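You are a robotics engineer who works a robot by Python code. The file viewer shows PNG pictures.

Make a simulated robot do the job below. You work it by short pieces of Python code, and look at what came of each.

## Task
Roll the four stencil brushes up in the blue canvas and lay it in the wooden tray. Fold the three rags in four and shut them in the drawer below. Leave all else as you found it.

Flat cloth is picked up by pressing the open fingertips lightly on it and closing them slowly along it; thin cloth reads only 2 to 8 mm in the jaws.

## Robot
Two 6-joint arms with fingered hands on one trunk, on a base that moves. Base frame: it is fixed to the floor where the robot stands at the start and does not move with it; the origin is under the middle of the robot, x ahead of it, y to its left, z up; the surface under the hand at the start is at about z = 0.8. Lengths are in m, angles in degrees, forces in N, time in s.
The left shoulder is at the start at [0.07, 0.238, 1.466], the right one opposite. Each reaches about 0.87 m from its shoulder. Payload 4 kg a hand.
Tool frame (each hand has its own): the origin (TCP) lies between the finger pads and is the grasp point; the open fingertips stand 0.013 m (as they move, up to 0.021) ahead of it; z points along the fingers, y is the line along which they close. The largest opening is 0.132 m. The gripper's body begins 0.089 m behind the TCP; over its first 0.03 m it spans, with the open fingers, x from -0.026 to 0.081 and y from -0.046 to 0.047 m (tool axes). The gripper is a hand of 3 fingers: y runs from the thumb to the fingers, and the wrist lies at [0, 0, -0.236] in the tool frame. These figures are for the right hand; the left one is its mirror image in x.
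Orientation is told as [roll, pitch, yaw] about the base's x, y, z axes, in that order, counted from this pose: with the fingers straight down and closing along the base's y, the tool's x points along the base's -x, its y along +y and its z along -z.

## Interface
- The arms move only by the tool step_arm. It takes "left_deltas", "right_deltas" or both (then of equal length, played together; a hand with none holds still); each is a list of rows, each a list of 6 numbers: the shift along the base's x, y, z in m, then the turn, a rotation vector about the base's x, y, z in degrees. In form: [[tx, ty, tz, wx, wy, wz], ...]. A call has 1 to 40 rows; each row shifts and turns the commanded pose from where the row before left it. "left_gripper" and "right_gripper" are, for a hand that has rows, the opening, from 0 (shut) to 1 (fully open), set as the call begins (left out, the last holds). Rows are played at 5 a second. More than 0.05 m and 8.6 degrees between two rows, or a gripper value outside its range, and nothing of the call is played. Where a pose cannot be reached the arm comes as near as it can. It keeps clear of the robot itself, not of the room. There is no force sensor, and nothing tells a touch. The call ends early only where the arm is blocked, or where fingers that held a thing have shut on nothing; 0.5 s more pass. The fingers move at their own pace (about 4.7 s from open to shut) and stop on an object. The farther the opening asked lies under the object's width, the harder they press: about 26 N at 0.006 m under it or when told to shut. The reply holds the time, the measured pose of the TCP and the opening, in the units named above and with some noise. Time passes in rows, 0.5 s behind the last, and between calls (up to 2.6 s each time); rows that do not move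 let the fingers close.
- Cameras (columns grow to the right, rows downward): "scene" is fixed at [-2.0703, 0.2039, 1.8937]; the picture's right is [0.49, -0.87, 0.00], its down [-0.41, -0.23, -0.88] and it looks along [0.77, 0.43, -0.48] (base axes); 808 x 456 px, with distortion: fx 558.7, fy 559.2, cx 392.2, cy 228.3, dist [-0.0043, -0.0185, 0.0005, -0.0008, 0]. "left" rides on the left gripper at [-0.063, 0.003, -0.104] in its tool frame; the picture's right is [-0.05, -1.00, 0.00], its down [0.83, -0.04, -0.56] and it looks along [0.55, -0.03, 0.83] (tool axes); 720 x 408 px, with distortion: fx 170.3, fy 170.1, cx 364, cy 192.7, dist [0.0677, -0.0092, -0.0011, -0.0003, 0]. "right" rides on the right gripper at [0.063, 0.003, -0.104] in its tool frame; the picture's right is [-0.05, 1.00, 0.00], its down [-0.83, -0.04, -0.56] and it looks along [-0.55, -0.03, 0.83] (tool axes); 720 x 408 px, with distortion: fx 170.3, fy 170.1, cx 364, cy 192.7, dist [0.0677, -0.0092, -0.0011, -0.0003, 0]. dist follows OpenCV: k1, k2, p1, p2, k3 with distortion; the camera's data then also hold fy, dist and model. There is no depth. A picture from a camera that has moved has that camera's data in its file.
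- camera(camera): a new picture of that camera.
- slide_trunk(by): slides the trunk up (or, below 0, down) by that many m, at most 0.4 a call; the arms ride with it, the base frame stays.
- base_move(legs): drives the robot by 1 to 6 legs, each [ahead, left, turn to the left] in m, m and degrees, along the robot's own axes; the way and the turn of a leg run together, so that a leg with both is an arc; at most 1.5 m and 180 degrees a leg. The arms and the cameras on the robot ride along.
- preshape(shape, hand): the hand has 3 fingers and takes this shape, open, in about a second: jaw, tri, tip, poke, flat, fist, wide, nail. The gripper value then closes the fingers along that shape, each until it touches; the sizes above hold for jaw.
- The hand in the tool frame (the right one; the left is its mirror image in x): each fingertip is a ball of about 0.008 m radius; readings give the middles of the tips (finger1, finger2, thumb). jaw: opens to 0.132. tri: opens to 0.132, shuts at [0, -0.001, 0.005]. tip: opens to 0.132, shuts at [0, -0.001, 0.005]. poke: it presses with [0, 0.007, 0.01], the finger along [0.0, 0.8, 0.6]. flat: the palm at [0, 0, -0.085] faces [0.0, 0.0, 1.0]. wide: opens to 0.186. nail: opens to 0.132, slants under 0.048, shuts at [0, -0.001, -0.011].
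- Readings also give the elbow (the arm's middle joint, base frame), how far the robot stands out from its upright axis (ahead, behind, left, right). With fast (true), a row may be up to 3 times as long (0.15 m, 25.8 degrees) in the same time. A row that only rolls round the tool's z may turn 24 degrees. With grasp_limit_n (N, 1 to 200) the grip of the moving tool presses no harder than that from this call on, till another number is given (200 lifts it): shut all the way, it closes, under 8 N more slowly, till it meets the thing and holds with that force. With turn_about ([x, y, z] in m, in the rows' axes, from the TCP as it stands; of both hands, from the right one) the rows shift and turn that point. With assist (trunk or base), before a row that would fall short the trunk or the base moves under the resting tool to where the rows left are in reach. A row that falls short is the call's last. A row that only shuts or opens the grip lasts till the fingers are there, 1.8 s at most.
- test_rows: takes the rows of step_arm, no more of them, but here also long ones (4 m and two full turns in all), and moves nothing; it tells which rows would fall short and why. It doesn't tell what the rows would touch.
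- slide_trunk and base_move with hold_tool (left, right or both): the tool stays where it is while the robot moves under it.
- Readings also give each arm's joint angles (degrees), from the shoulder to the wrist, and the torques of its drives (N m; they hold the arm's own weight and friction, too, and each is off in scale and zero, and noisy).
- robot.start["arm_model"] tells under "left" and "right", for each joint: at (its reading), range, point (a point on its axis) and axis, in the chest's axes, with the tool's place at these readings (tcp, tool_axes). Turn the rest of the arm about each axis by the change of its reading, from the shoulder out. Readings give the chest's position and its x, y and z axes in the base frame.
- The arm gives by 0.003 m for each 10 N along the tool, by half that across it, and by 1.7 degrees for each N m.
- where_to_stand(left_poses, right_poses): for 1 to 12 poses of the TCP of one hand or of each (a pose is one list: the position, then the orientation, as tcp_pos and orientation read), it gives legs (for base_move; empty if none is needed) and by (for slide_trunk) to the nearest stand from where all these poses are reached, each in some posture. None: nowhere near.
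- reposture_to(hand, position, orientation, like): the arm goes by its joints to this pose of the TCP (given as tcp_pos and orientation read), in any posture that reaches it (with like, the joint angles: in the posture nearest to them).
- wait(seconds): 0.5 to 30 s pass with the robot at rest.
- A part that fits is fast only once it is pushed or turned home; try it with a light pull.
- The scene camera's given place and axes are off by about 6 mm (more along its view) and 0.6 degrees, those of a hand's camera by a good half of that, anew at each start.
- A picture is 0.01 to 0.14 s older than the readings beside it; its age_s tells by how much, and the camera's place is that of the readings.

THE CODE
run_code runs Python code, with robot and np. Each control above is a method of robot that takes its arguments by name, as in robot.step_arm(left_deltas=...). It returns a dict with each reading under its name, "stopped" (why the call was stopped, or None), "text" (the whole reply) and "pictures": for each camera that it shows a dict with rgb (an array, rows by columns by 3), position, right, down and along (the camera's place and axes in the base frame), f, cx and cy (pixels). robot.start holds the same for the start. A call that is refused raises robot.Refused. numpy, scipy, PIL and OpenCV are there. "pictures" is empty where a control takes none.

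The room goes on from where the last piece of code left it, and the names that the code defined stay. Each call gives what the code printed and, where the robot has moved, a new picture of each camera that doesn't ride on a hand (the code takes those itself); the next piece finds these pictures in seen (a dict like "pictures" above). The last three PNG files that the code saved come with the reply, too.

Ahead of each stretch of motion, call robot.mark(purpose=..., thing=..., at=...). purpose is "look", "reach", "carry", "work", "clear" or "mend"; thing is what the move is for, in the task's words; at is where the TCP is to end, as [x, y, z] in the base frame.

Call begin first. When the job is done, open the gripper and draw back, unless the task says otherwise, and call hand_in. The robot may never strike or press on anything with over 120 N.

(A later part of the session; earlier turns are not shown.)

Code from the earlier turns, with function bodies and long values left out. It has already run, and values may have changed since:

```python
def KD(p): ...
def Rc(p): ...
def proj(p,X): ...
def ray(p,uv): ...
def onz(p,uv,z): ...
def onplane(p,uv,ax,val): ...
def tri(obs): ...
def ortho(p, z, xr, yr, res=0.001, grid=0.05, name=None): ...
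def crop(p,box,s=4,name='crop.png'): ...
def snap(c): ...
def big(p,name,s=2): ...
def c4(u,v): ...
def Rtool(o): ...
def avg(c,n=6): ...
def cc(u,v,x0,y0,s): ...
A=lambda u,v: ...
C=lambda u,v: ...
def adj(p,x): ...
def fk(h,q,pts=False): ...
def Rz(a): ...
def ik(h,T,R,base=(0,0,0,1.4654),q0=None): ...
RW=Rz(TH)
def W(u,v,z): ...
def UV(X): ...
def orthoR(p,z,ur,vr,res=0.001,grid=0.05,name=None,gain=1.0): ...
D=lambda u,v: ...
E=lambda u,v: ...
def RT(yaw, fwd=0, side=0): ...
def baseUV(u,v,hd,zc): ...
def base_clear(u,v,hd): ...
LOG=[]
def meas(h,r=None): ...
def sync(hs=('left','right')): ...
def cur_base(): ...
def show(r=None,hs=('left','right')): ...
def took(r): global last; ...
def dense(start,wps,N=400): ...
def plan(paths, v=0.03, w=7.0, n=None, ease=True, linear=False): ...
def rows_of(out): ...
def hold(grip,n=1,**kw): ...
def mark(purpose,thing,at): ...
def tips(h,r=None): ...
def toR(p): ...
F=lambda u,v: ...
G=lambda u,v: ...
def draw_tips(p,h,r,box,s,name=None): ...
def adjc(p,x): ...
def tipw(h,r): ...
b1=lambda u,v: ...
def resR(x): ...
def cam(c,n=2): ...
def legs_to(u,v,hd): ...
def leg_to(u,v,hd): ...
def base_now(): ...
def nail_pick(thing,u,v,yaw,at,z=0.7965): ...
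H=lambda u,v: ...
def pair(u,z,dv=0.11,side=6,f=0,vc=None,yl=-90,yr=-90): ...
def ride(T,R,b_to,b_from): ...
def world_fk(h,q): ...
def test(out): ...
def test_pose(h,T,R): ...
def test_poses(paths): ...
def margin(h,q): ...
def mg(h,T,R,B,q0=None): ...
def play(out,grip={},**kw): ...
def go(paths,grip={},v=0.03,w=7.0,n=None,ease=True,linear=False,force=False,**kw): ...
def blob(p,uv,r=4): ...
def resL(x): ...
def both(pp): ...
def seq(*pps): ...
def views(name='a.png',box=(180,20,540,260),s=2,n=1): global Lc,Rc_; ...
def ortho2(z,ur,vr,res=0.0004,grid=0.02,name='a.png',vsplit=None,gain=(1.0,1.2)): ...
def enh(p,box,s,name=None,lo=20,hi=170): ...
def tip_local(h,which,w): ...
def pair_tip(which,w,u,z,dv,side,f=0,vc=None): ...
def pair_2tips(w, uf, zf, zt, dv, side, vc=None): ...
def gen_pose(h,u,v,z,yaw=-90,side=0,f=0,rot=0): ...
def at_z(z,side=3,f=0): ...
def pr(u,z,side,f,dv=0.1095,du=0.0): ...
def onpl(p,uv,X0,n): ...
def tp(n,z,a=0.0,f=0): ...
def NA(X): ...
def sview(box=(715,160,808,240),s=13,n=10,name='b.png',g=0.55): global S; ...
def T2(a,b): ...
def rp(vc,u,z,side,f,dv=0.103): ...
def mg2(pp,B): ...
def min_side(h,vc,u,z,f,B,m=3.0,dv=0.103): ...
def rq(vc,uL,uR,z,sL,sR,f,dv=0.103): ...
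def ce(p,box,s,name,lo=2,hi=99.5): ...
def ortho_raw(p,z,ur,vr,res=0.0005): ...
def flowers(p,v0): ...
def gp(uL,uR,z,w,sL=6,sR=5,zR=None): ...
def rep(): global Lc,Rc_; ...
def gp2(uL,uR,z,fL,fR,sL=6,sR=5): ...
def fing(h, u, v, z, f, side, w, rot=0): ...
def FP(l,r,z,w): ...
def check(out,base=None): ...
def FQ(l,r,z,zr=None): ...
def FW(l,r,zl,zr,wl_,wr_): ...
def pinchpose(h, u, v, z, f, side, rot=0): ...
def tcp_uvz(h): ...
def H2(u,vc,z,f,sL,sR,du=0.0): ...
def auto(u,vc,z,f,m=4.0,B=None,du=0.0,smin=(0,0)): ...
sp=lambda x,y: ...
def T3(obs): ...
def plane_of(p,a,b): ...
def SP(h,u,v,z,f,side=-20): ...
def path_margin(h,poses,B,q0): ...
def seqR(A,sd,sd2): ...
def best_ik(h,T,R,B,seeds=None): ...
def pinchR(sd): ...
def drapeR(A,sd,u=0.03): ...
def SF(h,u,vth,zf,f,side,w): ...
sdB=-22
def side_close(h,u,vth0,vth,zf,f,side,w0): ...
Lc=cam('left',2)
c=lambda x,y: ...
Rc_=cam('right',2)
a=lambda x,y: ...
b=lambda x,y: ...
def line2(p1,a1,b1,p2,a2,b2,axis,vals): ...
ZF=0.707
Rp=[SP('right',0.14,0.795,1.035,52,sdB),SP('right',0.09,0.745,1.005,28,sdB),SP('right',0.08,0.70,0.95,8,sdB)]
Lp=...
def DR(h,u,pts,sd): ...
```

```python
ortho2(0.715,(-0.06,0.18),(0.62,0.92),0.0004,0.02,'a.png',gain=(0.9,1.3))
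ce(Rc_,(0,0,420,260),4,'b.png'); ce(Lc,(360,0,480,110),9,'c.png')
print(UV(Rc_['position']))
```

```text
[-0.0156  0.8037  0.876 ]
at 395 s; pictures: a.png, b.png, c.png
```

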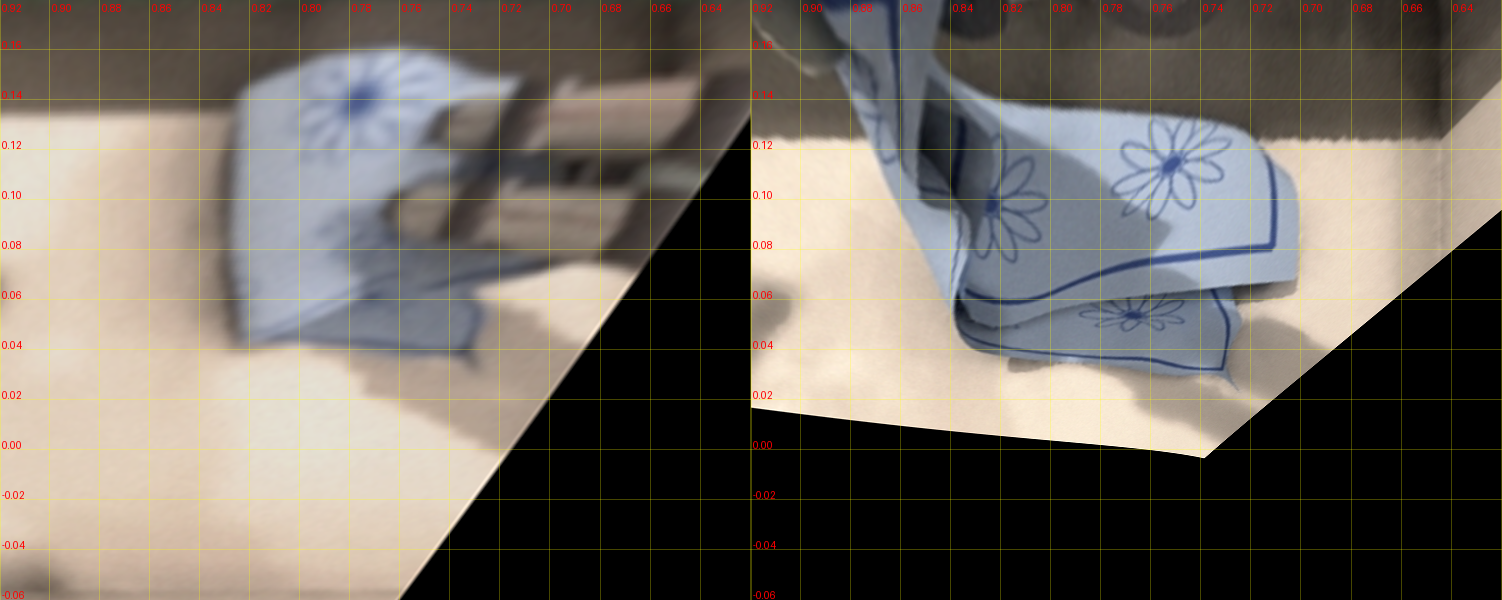

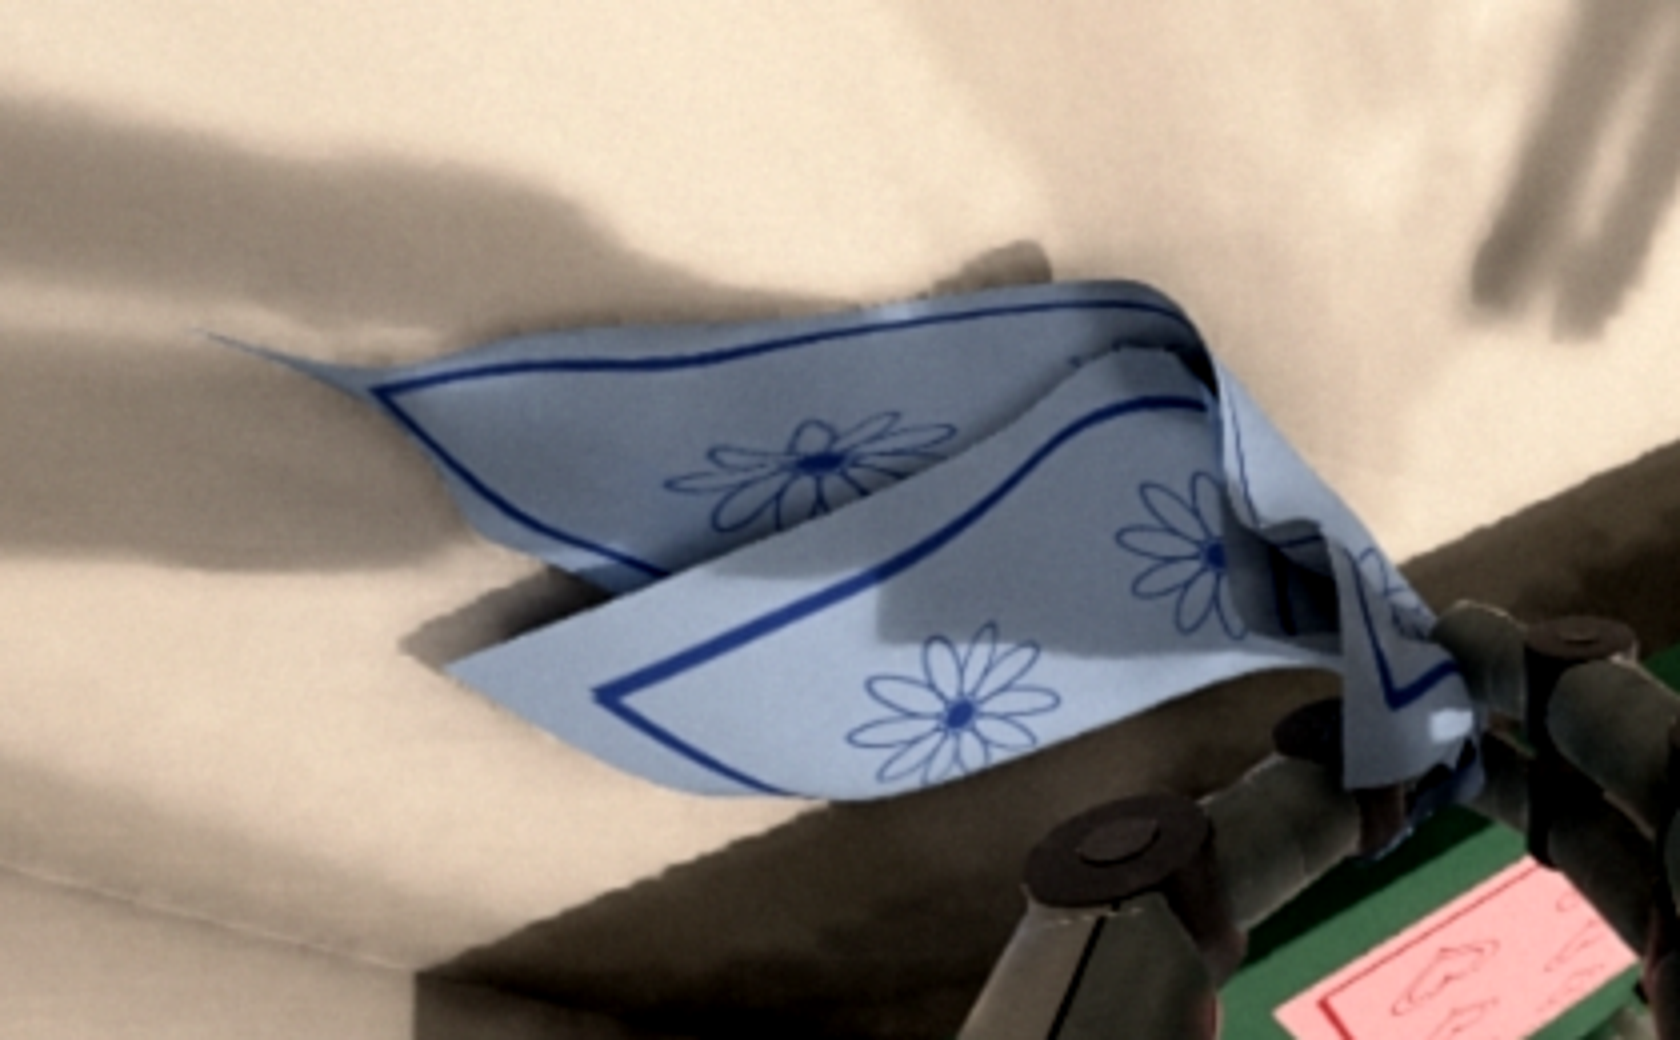

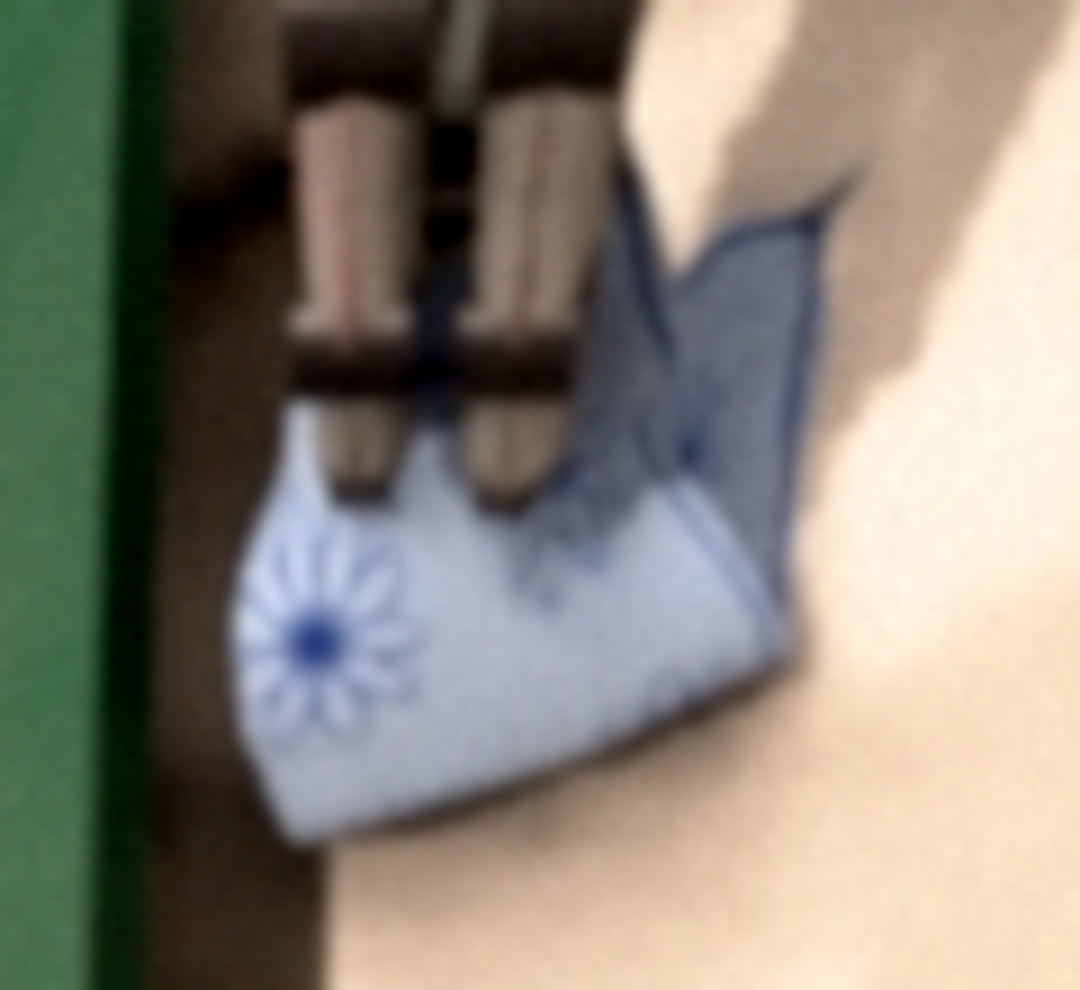

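```python
go({'right':DR('right',0.08,[(0.81,0.093,34),(0.77,0.068,36),(0.733,0.036,36)],sdB)},v=0.013,w=4)
views('a.png',(130,0,560,300),2,1)
ortho2(0.725,(-0.06,0.18),(0.62,0.92),0.0004,0.02,'c.png',gain=(0.9,1.3))
sview((490,170,580,240),12,4,'b.png',g=0.8)
```

```text
check right rows 12 min margin 6.5 at 0 worst err 0.0001 q end [   0.   10.    0.   61.   59.  -50. -117.]
t 400.4 stopped None base [-0.302, 0.9523, -4.5] chest z 1.4101
right uvz [0.0795 0.7313 0.7433] err mm [-0.5 -1.7  0.3] rot err [-0.1 -0.  -0.1] w 0.0 q [-0.5, 9.8, 0.0, 62.4, 59.4, -50.5, -116.1] tq [6.82, 3.27, -0.22, 5.92, 0.45, -0.11, 0.08]
at 402 s; pictures: scene, a.png, c.png, b.png
```

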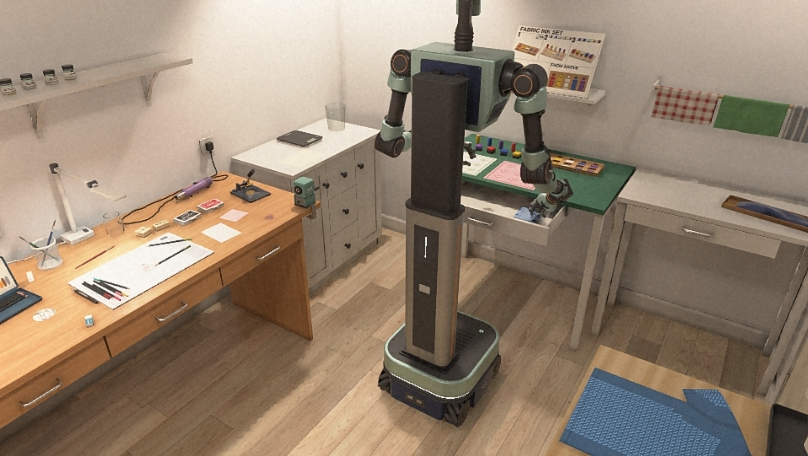

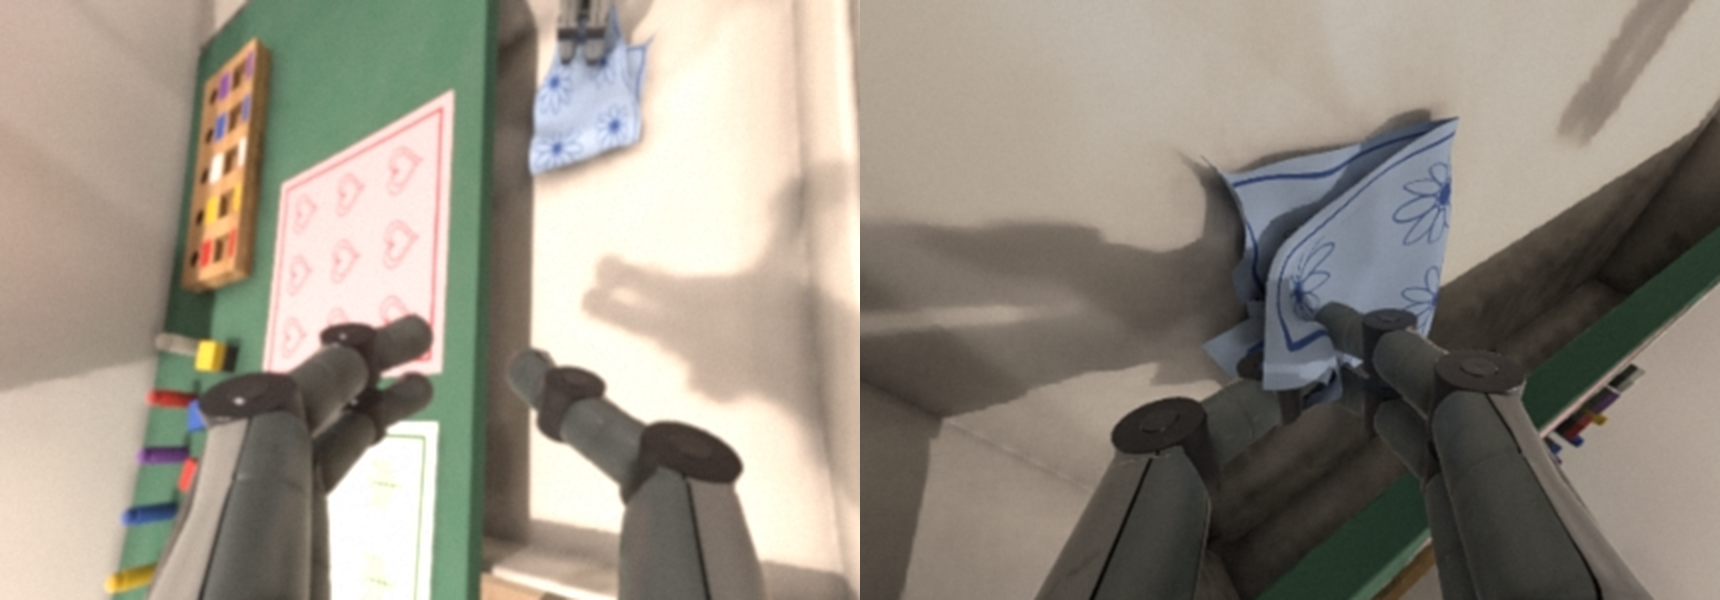

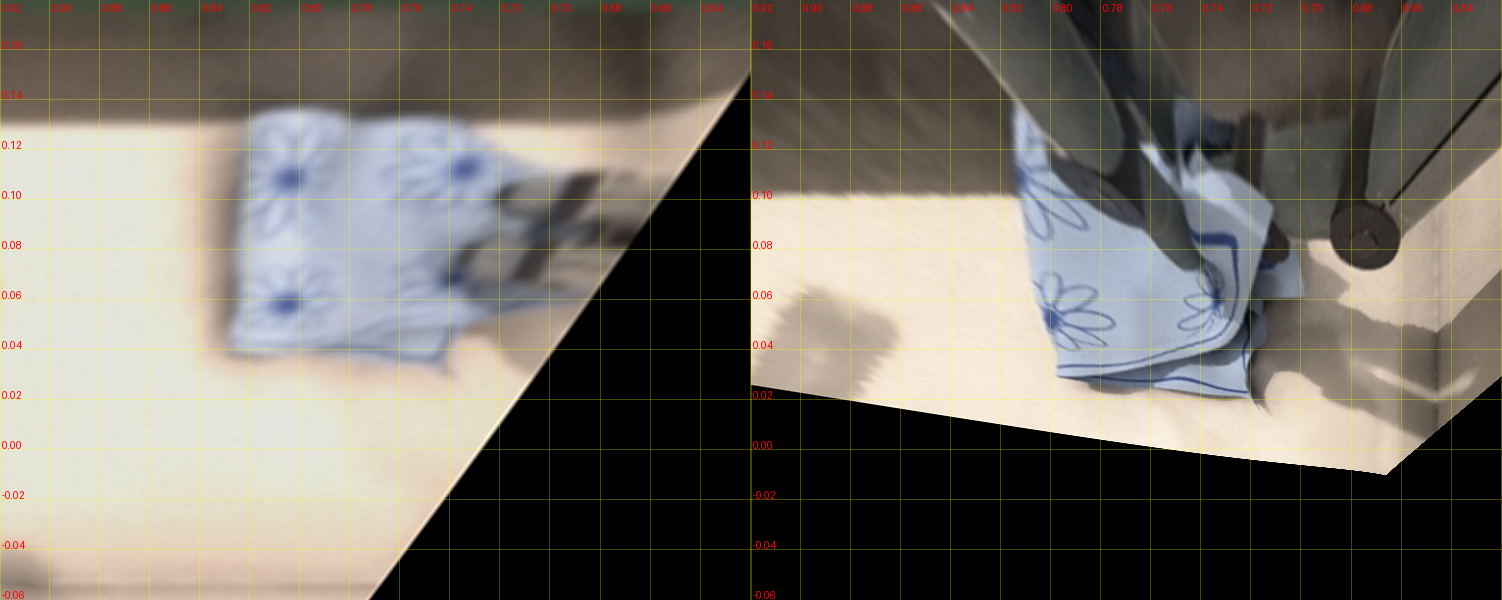

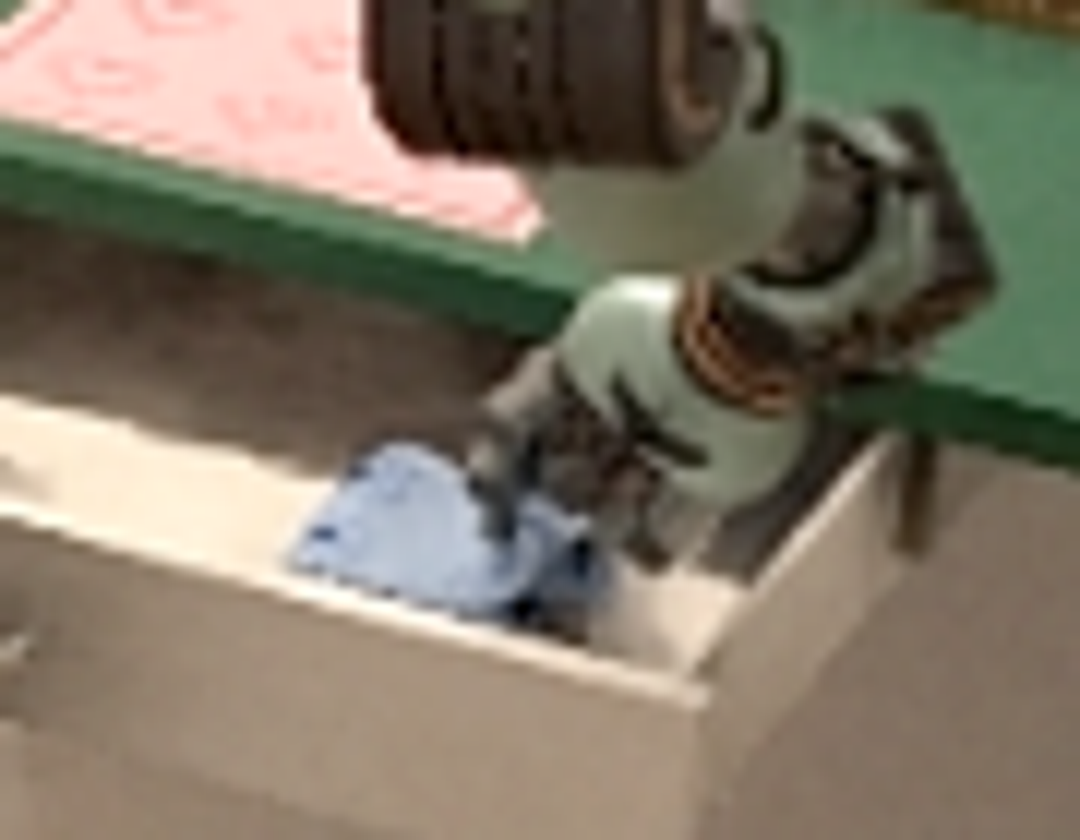

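```python
mark('clear','blue rag',W(0.08,0.70,0.84))
hold({'right':0.024},n=1)
go({'right':DR('right',0.08,[(0.72,0.045,32),(0.705,0.06,26),(0.70,0.12,22)],sdB)},v=0.012,w=4)
views('a.png',(130,0,560,300),2,2)
ortho2(0.725,(-0.06,0.18),(0.62,0.92),0.0004,0.02,'c.png',gain=(0.9,1.3))
sview((490,170,580,240),12,4,'b.png',g=0.8)
```

```text
t 403.4 stopped None base [-0.302, 0.9523, -4.5] chest z 1.4101
right uvz [0.0794 0.7314 0.7433] err mm [-0.6 -1.6  0.3] rot err [-0.1 -0.  -0.1] w 0.0255 q [-0.5, 9.8, 0.0, 62.4, 59.3, -50.5, -116.0] tq [6.96, 2.99, -0.14, 5.79, 0.47, -0.01, 0.03]
check right rows 11 min margin 21.5 at 0 worst err 0.0000 q end [ -8.  12.   0.  92.  35. -62. -93.]
t 406.2 stopped None base [-0.302, 0.9523, -4.5] chest z 1.41
right uvz [0.0798 0.6982 0.8268] err mm [-0.2 -1.8 -0.2] rot err [ 0.1 -0.1 -0.1] w 0.0249 q [-8.9, 12.1, 0.0, 92.3, 35.3, -61.5, -92.4] tq [5.14, 3.62, -0.12, 6.93, 0.38, 0.33, 0.04]
at 407 s; pictures: scene, a.png, c.png, b.png
```

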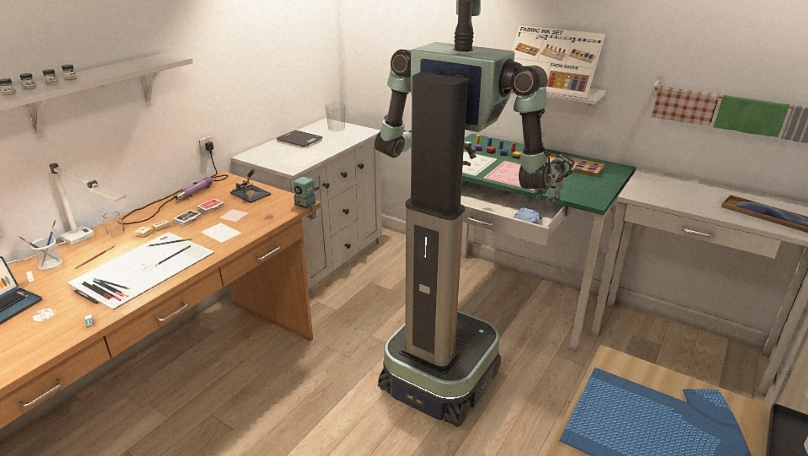

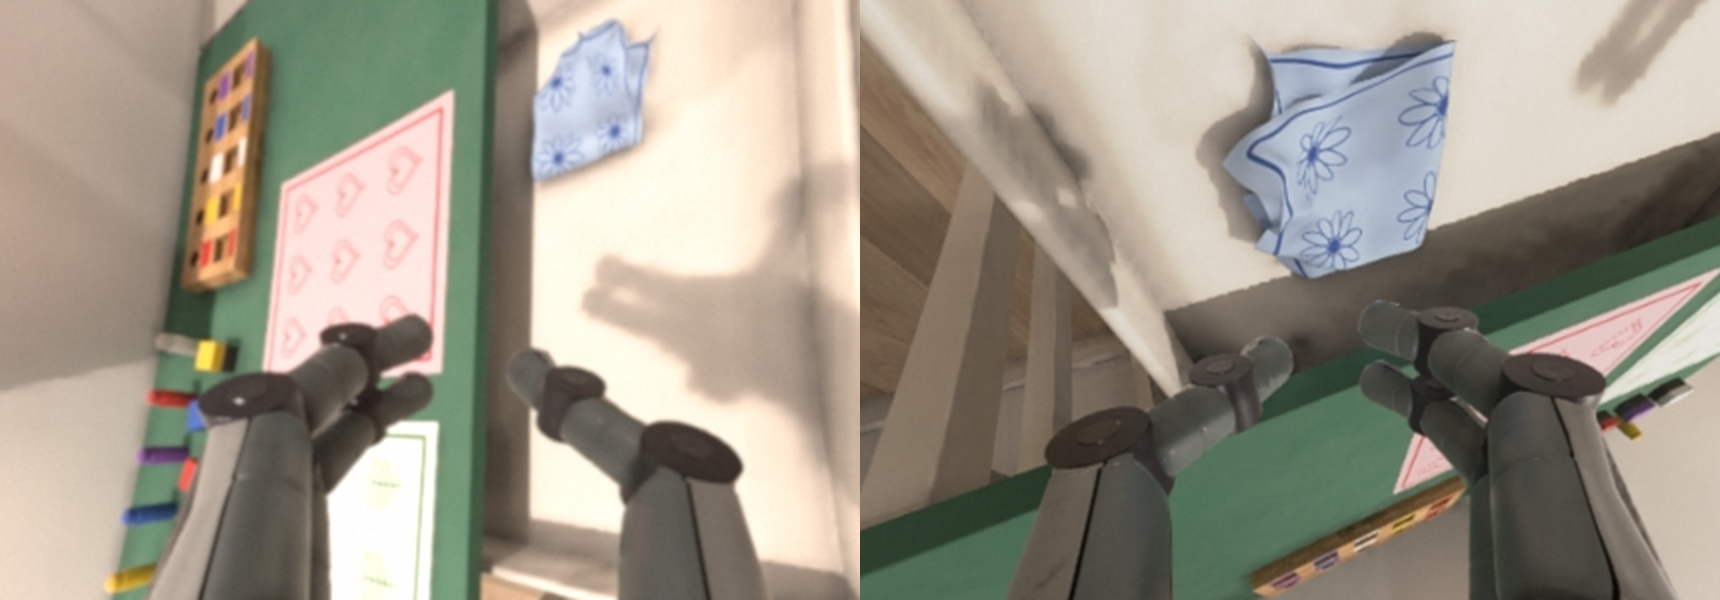

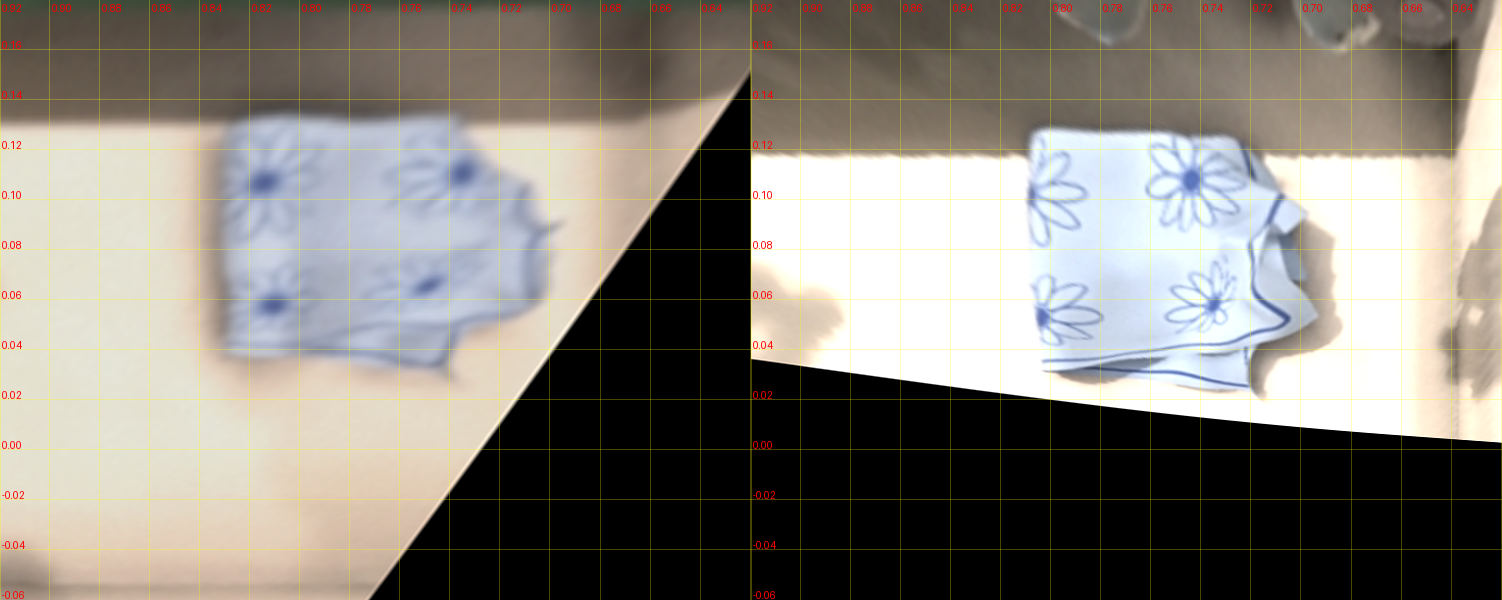

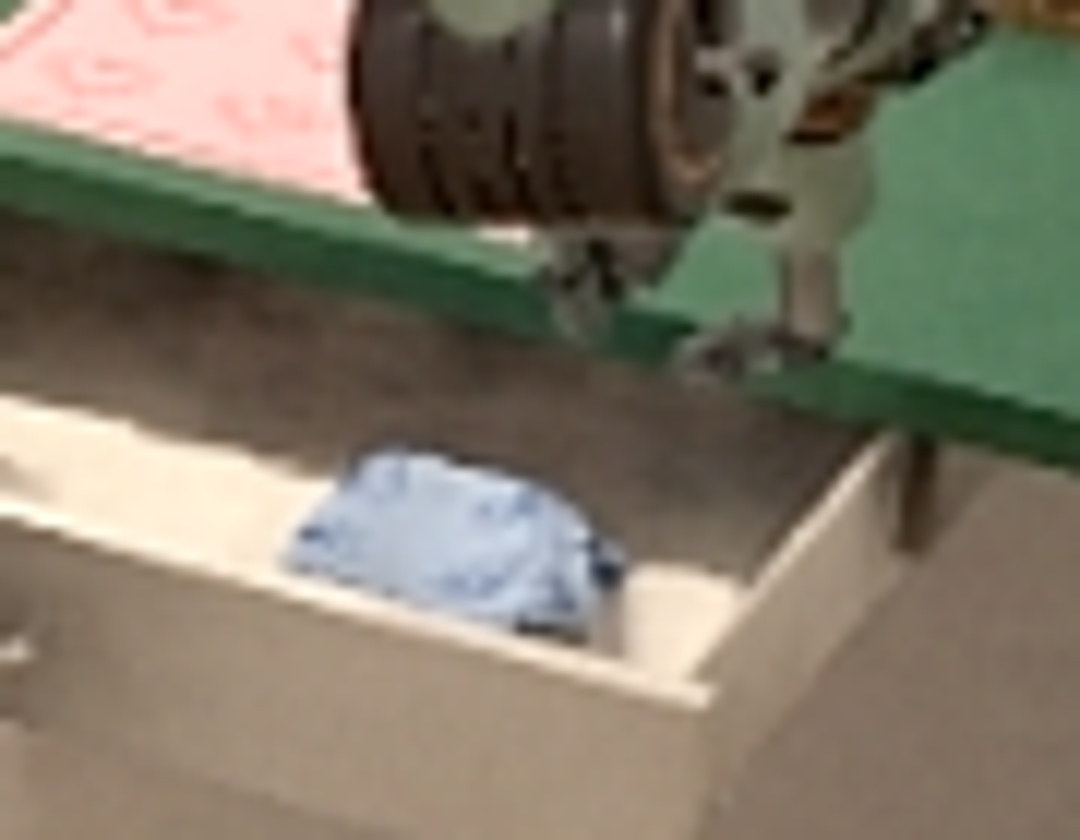

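```python
l=lambda x,y:(Lc,(130+x/2-.5,y/2-.5)); r_=lambda x,y:(Rc_,(130+(x-860)/2-.5,y/2-.5))
for p,q in [((558,159),(1426,208)),((614,132),(1441,105)),((556,88),(1334,246)),((606,71),(1316,155))]: print(T2(l(*p),r_(*q)))
def fs(h,r):
    T,R=meas(h,r); Rr=RW.T@R; y=Rr[:,1]; z=Rr[:,2]
    return np.degrees(np.arctan2(y[2],y[0])), np.degrees(np.arcsin(z[1]))
for r in LOG:
    if 255<r['t']<338:
        s='%.1f'%r['t']
        for h in ('left','right'):
            tp=tips(h,r); f,sd=fs(h,r)
            s+=' | f%3.0f s%3.0f w%.3f '%(f,sd,r[h+'_grip_width'])+' '.join('(%.3f %.3f %.4f)'%tuple(t) for t in tp[:2])
        print(s)
```

```text
(array([0.1078, 0.8103, 0.7188]), [array([0.8, 0.1]), array([-0.1,  1.4])])
(array([0.0573, 0.8066, 0.7193]), [array([ 1.5, -0.1]), array([-0.5,  3.3])])
(array([0.109 , 0.7433, 0.7262]), [array([0.9, 0.2]), array([0. , 1.7])])
(array([0.0655, 0.7399, 0.7156]), [array([ 1.3, -0. ]), array([0.1, 2.8])])
257.1 | f 15 s-22 w0.074 (0.211 0.683 0.8176) (0.214 0.705 0.8091) | f  2 s 18 w0.075 (0.245 0.520 0.8167) (0.243 0.497 0.8103)
259.2 | f 18 s-22 w0.074 (0.193 0.683 0.8172) (0.196 0.705 0.8089) | f  9 s 24 w0.076 (0.212 0.520 0.8185) (0.213 0.497 0.8100)
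262.6 | f 40 s-22 w0.088 (0.202 0.689 0.8239) (0.208 0.711 0.8166) | f 35 s 26 w0.116 (0.234 0.522 0.8269) (0.240 0.500 0.8169)
264.1 | f 40 s-22 w0.088 (0.202 0.689 0.8146) (0.208 0.711 0.8072) | f 35 s 26 w0.116 (0.234 0.522 0.8173) (0.240 0.500 0.8077)
265.8 | f 40 s-22 w0.088 (0.194 0.688 0.8150) (0.201 0.710 0.8076) | f 35 s 26 w0.116 (0.225 0.522 0.8173) (0.231 0.500 0.8075)
267.4 | f 40 s-22 w0.088 (0.194 0.688 0.8158) (0.200 0.711 0.8090) | f 36 s 26 w0.116 (0.236 0.522 0.8158) (0.243 0.499 0.8075)
271.6 | f 40 s-23 w0.088 (0.170 0.688 0.8160) (0.176 0.710 0.8089) | f 39 s 27 w0.115 (0.180 0.521 0.8166) (0.187 0.499 0.8079)
273.7 | f 40 s-23 w0.088 (0.170 0.688 0.8163) (0.176 0.710 0.8092) | f 42 s 27 w0.115 (0.206 0.524 0.8150) (0.214 0.501 0.8075)
275.4 | f 40 s-23 w0.088 (0.170 0.688 0.8161) (0.176 0.710 0.8090) | f 42 s 27 w0.116 (0.189 0.524 0.8155) (0.196 0.501 0.8080)
278.4 | f 41 s-23 w0.088 (0.152 0.689 0.8165) (0.158 0.711 0.8095) | f 42 s 27 w0.115 (0.153 0.524 0.8162) (0.160 0.501 0.8081)
279.7 | f 43 s-23 w0.088 (0.141 0.689 0.8158) (0.148 0.710 0.8085) | f 44 s 27 w0.115 (0.141 0.523 0.8165) (0.148 0.502 0.8063)
280.7 | f 43 s-23 w0.085 (0.140 0.688 0.8237) (0.146 0.710 0.8147) | f 44 s 27 w0.113 (0.140 0.523 0.8255) (0.146 0.502 0.8146)
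283.4 | f 46 s-23 w0.056 (0.168 0.688 0.8212) (0.174 0.710 0.8135) | f 46 s 27 w0.055 (0.167 0.523 0.8231) (0.175 0.502 0.8150)
284.9 | f 46 s-23 w0.056 (0.170 0.688 0.8147) (0.178 0.710 0.8085) | f 46 s 27 w0.055 (0.168 0.522 0.8147) (0.177 0.501 0.8077)
287.0 | f 47 s-23 w0.056 (0.149 0.688 0.8144) (0.157 0.709 0.8086) | f 47 s 27 w0.055 (0.148 0.521 0.8135) (0.158 0.499 0.8073)
289.1 | f 47 s-23 w0.056 (0.149 0.688 0.8149) (0.157 0.710 0.8085) | f 47 s 27 w0.055 (0.167 0.525 0.8138) (0.177 0.503 0.8076)
291.4 | f 47 s-23 w0.055 (0.145 0.688 0.8153) (0.153 0.710 0.8089) | f 47 s 27 w0.055 (0.144 0.525 0.8135) (0.154 0.503 0.8073)
292.9 | f 51 s-23 w0.055 (0.145 0.688 0.8333) (0.153 0.711 0.8260) | f 51 s 27 w0.055 (0.145 0.521 0.8339) (0.153 0.500 0.8269)
300.0 | f 51 s-23 w0.000 (0.124 0.688 0.8071) (0.133 0.710 0.8004) | f 51 s 27 w0.000 (0.124 0.521 0.8084) (0.134 0.500 0.8012)
307.2 | f 51 s-23 w0.054 (0.145 0.688 0.8332) (0.153 0.711 0.8260) | f 51 s 27 w0.055 (0.146 0.521 0.8333) (0.154 0.500 0.8265)
309.9 | f 72 s-21 w0.055 (0.143 0.690 0.8094) (0.152 0.714 0.8074) | f 72 s 25 w0.055 (0.144 0.521 0.8097) (0.152 0.499 0.8075)
312.2 | f 72 s-21 w0.008 (0.136 0.689 0.8081) (0.145 0.712 0.8074) | f 72 s 25 w0.008 (0.136 0.520 0.8097) (0.145 0.498 0.8078)
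314.7 | f 72 s-21 w0.000 (0.136 0.687 0.8110) (0.142 0.711 0.8065) | f 72 s 25 w0.000 (0.133 0.522 0.8083) (0.144 0.499 0.8091)
317.1 | f 62 s-22 w0.000 (0.139 0.689 0.8442) (0.146 0.712 0.8390) | f 62 s 26 w0.000 (0.137 0.521 0.8456) (0.145 0.498 0.8379)
320.6 | f 32 s-30 w0.000 (0.132 0.671 1.0480) (0.136 0.693 1.0378) | f 32 s 31 w0.000 (0.129 0.504 1.0490) (0.133 0.482 1.0381)
326.5 | f 26 s-26 w0.000 (0.279 0.636 0.8796) (0.282 0.659 0.8703) | f 26 s 18 w0.000 (0.278 0.468 0.8783) (0.279 0.445 0.8714)
330.3 | f 42 s-33 w0.000 (0.209 0.637 0.8534) (0.216 0.658 0.8432) | f 42 s 18 w0.000 (0.211 0.468 0.8494) (0.214 0.445 0.8441)
331.7 | f 50 s-34 w0.000 (0.175 0.635 0.8334) (0.183 0.654 0.8248) | f 50 s 18 w0.000 (0.177 0.465 0.8302) (0.180 0.441 0.8252)
334.1 | f 50 s-34 w0.027 (0.181 0.635 0.8483) (0.191 0.654 0.8390) | f 50 s 18 w0.026 (0.185 0.464 0.8468) (0.190 0.441 0.8436)
337.1 | f 30 s-24 w0.025 (0.133 0.706 0.8948) (0.138 0.727 0.8858) | f 30 s 22 w0.026 (0.143 0.432 0.8950) (0.148 0.410 0.8886)
at 407 s; pictures: none, as the robot has not moved
```

```python
def FP(h,u,vf,z,f,side,w):
    # outer finger's ball at (u,vf,z)
    _,R=gen_pose(h,0,0,0,side=side,f=f); xo=-0.012 if h=='right' else 0.012
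    off=RW.T@R@np.array([xo,w/2+0.008,0.005]); return (W(u-off[0],vf-off[1],z-off[2]),R)
def thumb_of(P,w): return UV(P[0]+P[1]@np.array([0,-(w/2+0.009),0.004]))
B=cur_base(); vF={'left':1.0133,'right':0.7967}
for h in ('left','right'):
    for s in (16,20,24,28,32):
        Ps=[FP(h,0.17,vF[h],0.83,45,s,0.07),FP(h,0.216,vF[h],0.8055,45,s,0.07),FP(h,0.152,vF[h],0.8055,47,s,0.07),FP(h,0.150,vF[h],0.8075,72,s,0.04),FP(h,0.1455,vF[h],0.8075,72,s,0.008)]
        print(h,s,np.round(path_margin(h,Ps,B,[0,0,0,80,30 ,-50,-20])[0],1),np.round(thumb_of(Ps[1],0.07),3))
```

```text
left 16 [-3.8] [0.151 1.002 0.747]
left 20 [-1.4] [0.151 1.002 0.748]
left 24 [0.9 2.4 1.5 3.  2.7] [0.15  1.003 0.748]
left 28 [3.2 4.3 3.6 4.7 4.4] [0.15  1.003 0.749]
left 32 [5.3 6.  5.6 6.3 6.1] [0.149 1.004 0.749]
right 16 [4.1 5.3 4.6 6.1 5.7] [0.151 0.808 0.747]
right 20 [6.4 7.3 6.8 7.8 7.6] [0.151 0.808 0.748]
right 24 [8.7 9.2 8.9 9.5 9.4] [0.15  0.807 0.748]
right 28 [10.9 11.  10.9 11.1 11.1] [0.15  0.807 0.749]
right 32 [12.9 12.7 12.8 12.6 12.7] [0.149 0.806 0.749]
at 407 s; pictures: none, as the robot has not moved
```

```python
sL,sR=27,20
def FP2(u,z,f,w,du=0.0,dz=0.0): return {'left':FP('left',u+du,vF['left'],z+dz,f,sL,w),'right':FP('right',u-du,vF['right'],z-dz,f,sR,w)}
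pre=FP2(0.165,0.835,45,0.07)
mark('reach','pink rag',(pre['left'][0]+pre['right'][0])/2)
Rp=[gen_pose('right',0.08,0.73,0.845,side=-8,f=28,rot=58),gen_pose('right',0.095,0.78,0.84,side=10,f=38,rot=22),pre['right']]
Lp=[gen_pose('left',0.088,1.045,0.89,side=37,f=36),gen_pose('left',0.105,1.018,0.845,side=31,f=42),pre['left']]
go({'left':Lp,'right':Rp},grip={'left':0.07,'right':0.07},v=0.03,w=7)
views('a.png',(130,0,560,300),2,3)
ortho2(0.801,(0.12,0.30),(0.74,1.07),0.0004,0.02,'b.png',gain=(1.0,1.1))
print(tips('left'),tips('right'))
```

```text
check left rows 14 min margin 2.4 at 13 worst err 0.0001 q end [ -7.  -7.   0.  78.  41. -36. -41.]
check right rows 14 min margin 6.3 at 13 worst err 0.0000 q end [ -9.  -5.   0.  81.  32. -33. -32.]
t 410.5 stopped None base [-0.302, 0.9523, -4.5] chest z 1.4101
left uvz [0.1276 1.004  0.812 ] err mm [-0.  -0.9  0.4] rot err [-0.  -0.2 -0. ] w 0.0694 q [-7.5, -7.1, 0.0, 78.5, 41.2, -35.5, -41.4] tq [5.62, -2.52, 0.32, 5.15, 0.37, 0.26, 0.13]
right uvz [0.1279 0.8048 0.8109] err mm [-0.4 -1.5  0.1] rot err [-0.2  0.  -0. ] w 0.0689 q [-9.2, -5.5, 0.0, 82.0, 31.5, -33.4, -32.0] tq [5.94, -2.03, -0.21, 6.51, 0.39, 0.51, 0.0]
[[0.1568 0.991  0.8436]
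 [0.1648 1.0123 0.835 ]
 [0.0991 1.0022 0.7784]] [[0.1591 0.8186 0.8414]
 [0.1648 0.7956 0.8356]
 [0.0996 0.8061 0.7777]]
at 411 s; pictures: scene, a.png, b.png
```

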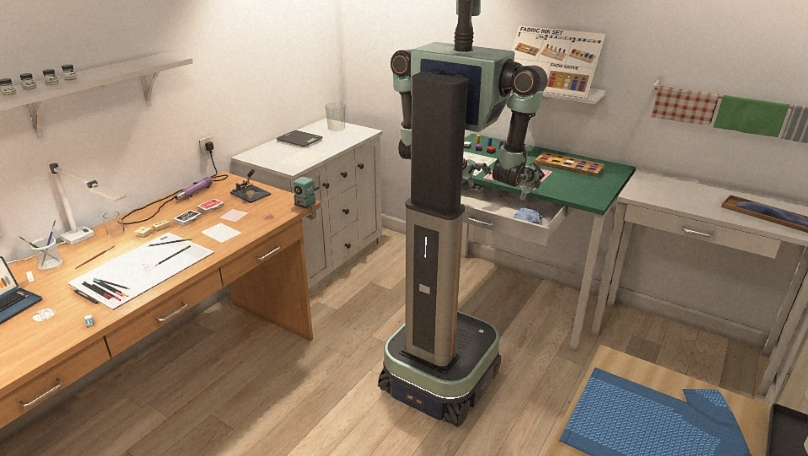

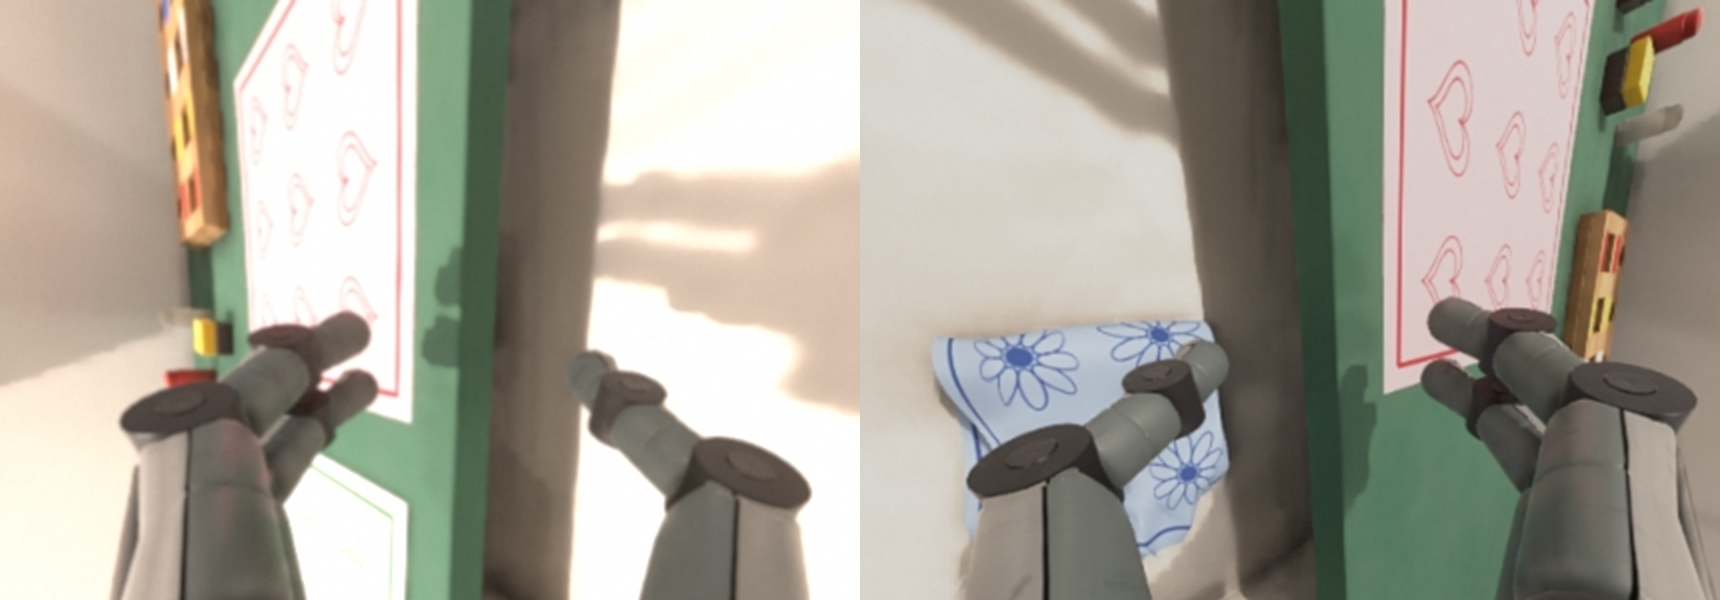

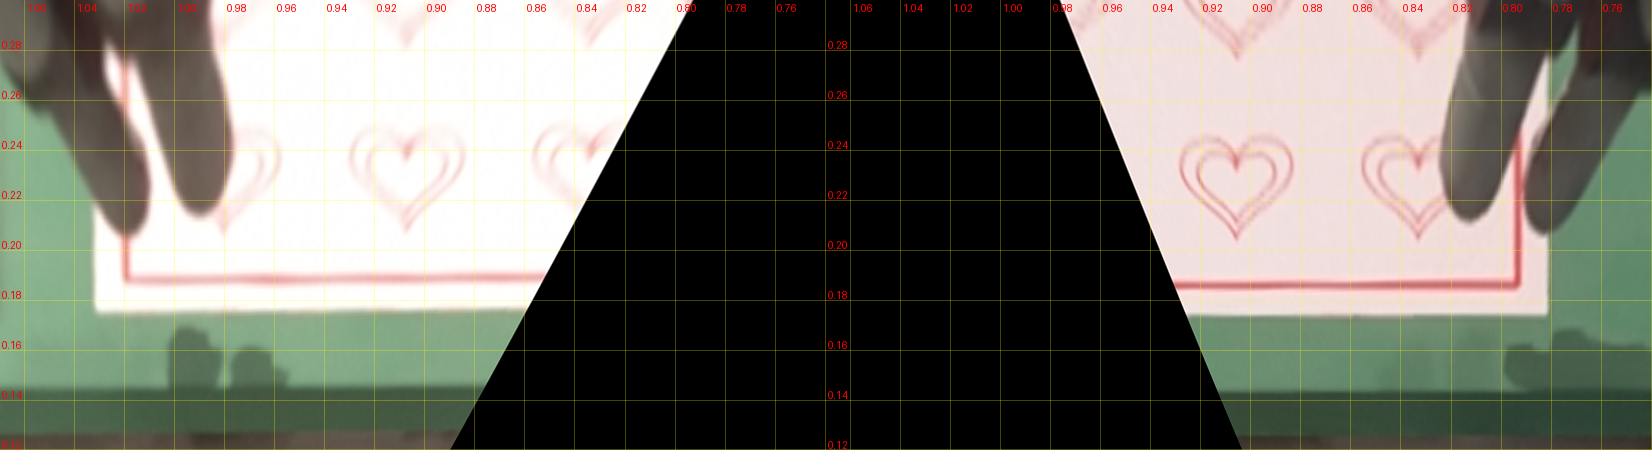

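```python
vF={'left':1.0155,'right':0.799}
go(seq(FP2(0.185,0.822,45,0.07),FP2(0.2165,0.816,45,0.07),FP2(0.2165,0.8055,45,0.07)),v=0.012)
print(tips('left'),tips('right'))
mark('work','pink rag',W(0.14,0.907,0.80))
go(both(FP2(0.196,0.8055,45,0.07)),v=0.003,ease=False)
views('a.png',(130,0,560,300),2,2)
ortho2(0.801,(0.10,0.28),(0.74,1.07),0.0004,0.02,'b.png',gain=(1.0,1.1))
print(tips('left'),tips('right'))
```

```text
check left rows 8 min margin 2.6 at 0 worst err 0.0000 q end [  6.  -5.   0.  58.  50. -30. -50.]
check right rows 8 min margin 6.3 at 0 worst err 0.0000 q end [  3.  -5.   0.  63.  38. -27. -39.]
t 412.6 stopped None base [-0.3021, 0.9523, -4.5] chest z 1.4101
left uvz [0.1781 1.0063 0.7833] err mm [-1.  -0.8  1.2] rot err [-0.  -0.4  0. ] w 0.0703 q [4.7, -5.5, 0.0, 59.5, 50.2, -30.1, -49.8] tq [7.96, -1.09, 0.32, 4.11, 0.31, 0.2, 0.13]
right uvz [0.1786 0.8071 0.7822] err mm [-1.3 -1.5  0.9] rot err [-0.2 -0.1  0.1] w 0.0697 q [2.6, -4.7, 0.0, 63.9, 37.6, -27.6, -38.0] tq [7.92, -1.56, -0.23, 5.53, 0.25, 0.28, 0.05]
[[0.2072 0.9933 0.815 ]
 [0.2164 1.0151 0.808 ]
 [0.1497 1.0045 0.7496]] [[0.2097 0.821  0.8127]
 [0.2161 0.7976 0.8072]
 [0.1503 0.8084 0.749 ]]
check left rows 7 min margin 3.8 at 6 worst err 0.0000 q end [  1.  -6.   0.  63.  49. -31. -49.]
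check right rows 7 min margin 6.8 at 6 worst err 0.0001 q end [ -1.  -5.   0.  67.  38. -28. -38.]
t 414.5 stopped None base [-0.302, 0.9523, -4.5] chest z 1.4101
left uvz [0.159  1.006  0.7836] err mm [ 0.4 -1.1  1.5] rot err [ 0.1 -0.4 -0.1] w 0.0703 q [0.8, -5.8, 0.0, 64.2, 48.9, -30.7, -49.0] tq [3.83, -1.55, 0.33, 3.23, 0.18, -0.47, 0.13]
right uvz [0.1596 0.8073 0.7825] err mm [ 0.2 -1.2  1.2] rot err [-0.3 -0.2  0. ] w 0.0697 q [-1.2, -5.0, 0.0, 68.2, 37.1, -28.1, -37.8] tq [4.92, -1.27, -0.16, 4.05, 0.14, -0.33, 0.06]
[[0.1881 0.9928 0.8153]
 [0.1973 1.0146 0.8083]
 [0.1307 1.0043 0.7499]] [[0.1906 0.8213 0.8131]
 [0.1971 0.7979 0.8076]
 [0.1314 0.8086 0.7492]]
at 414 s; pictures: scene, a.png, b.png
```

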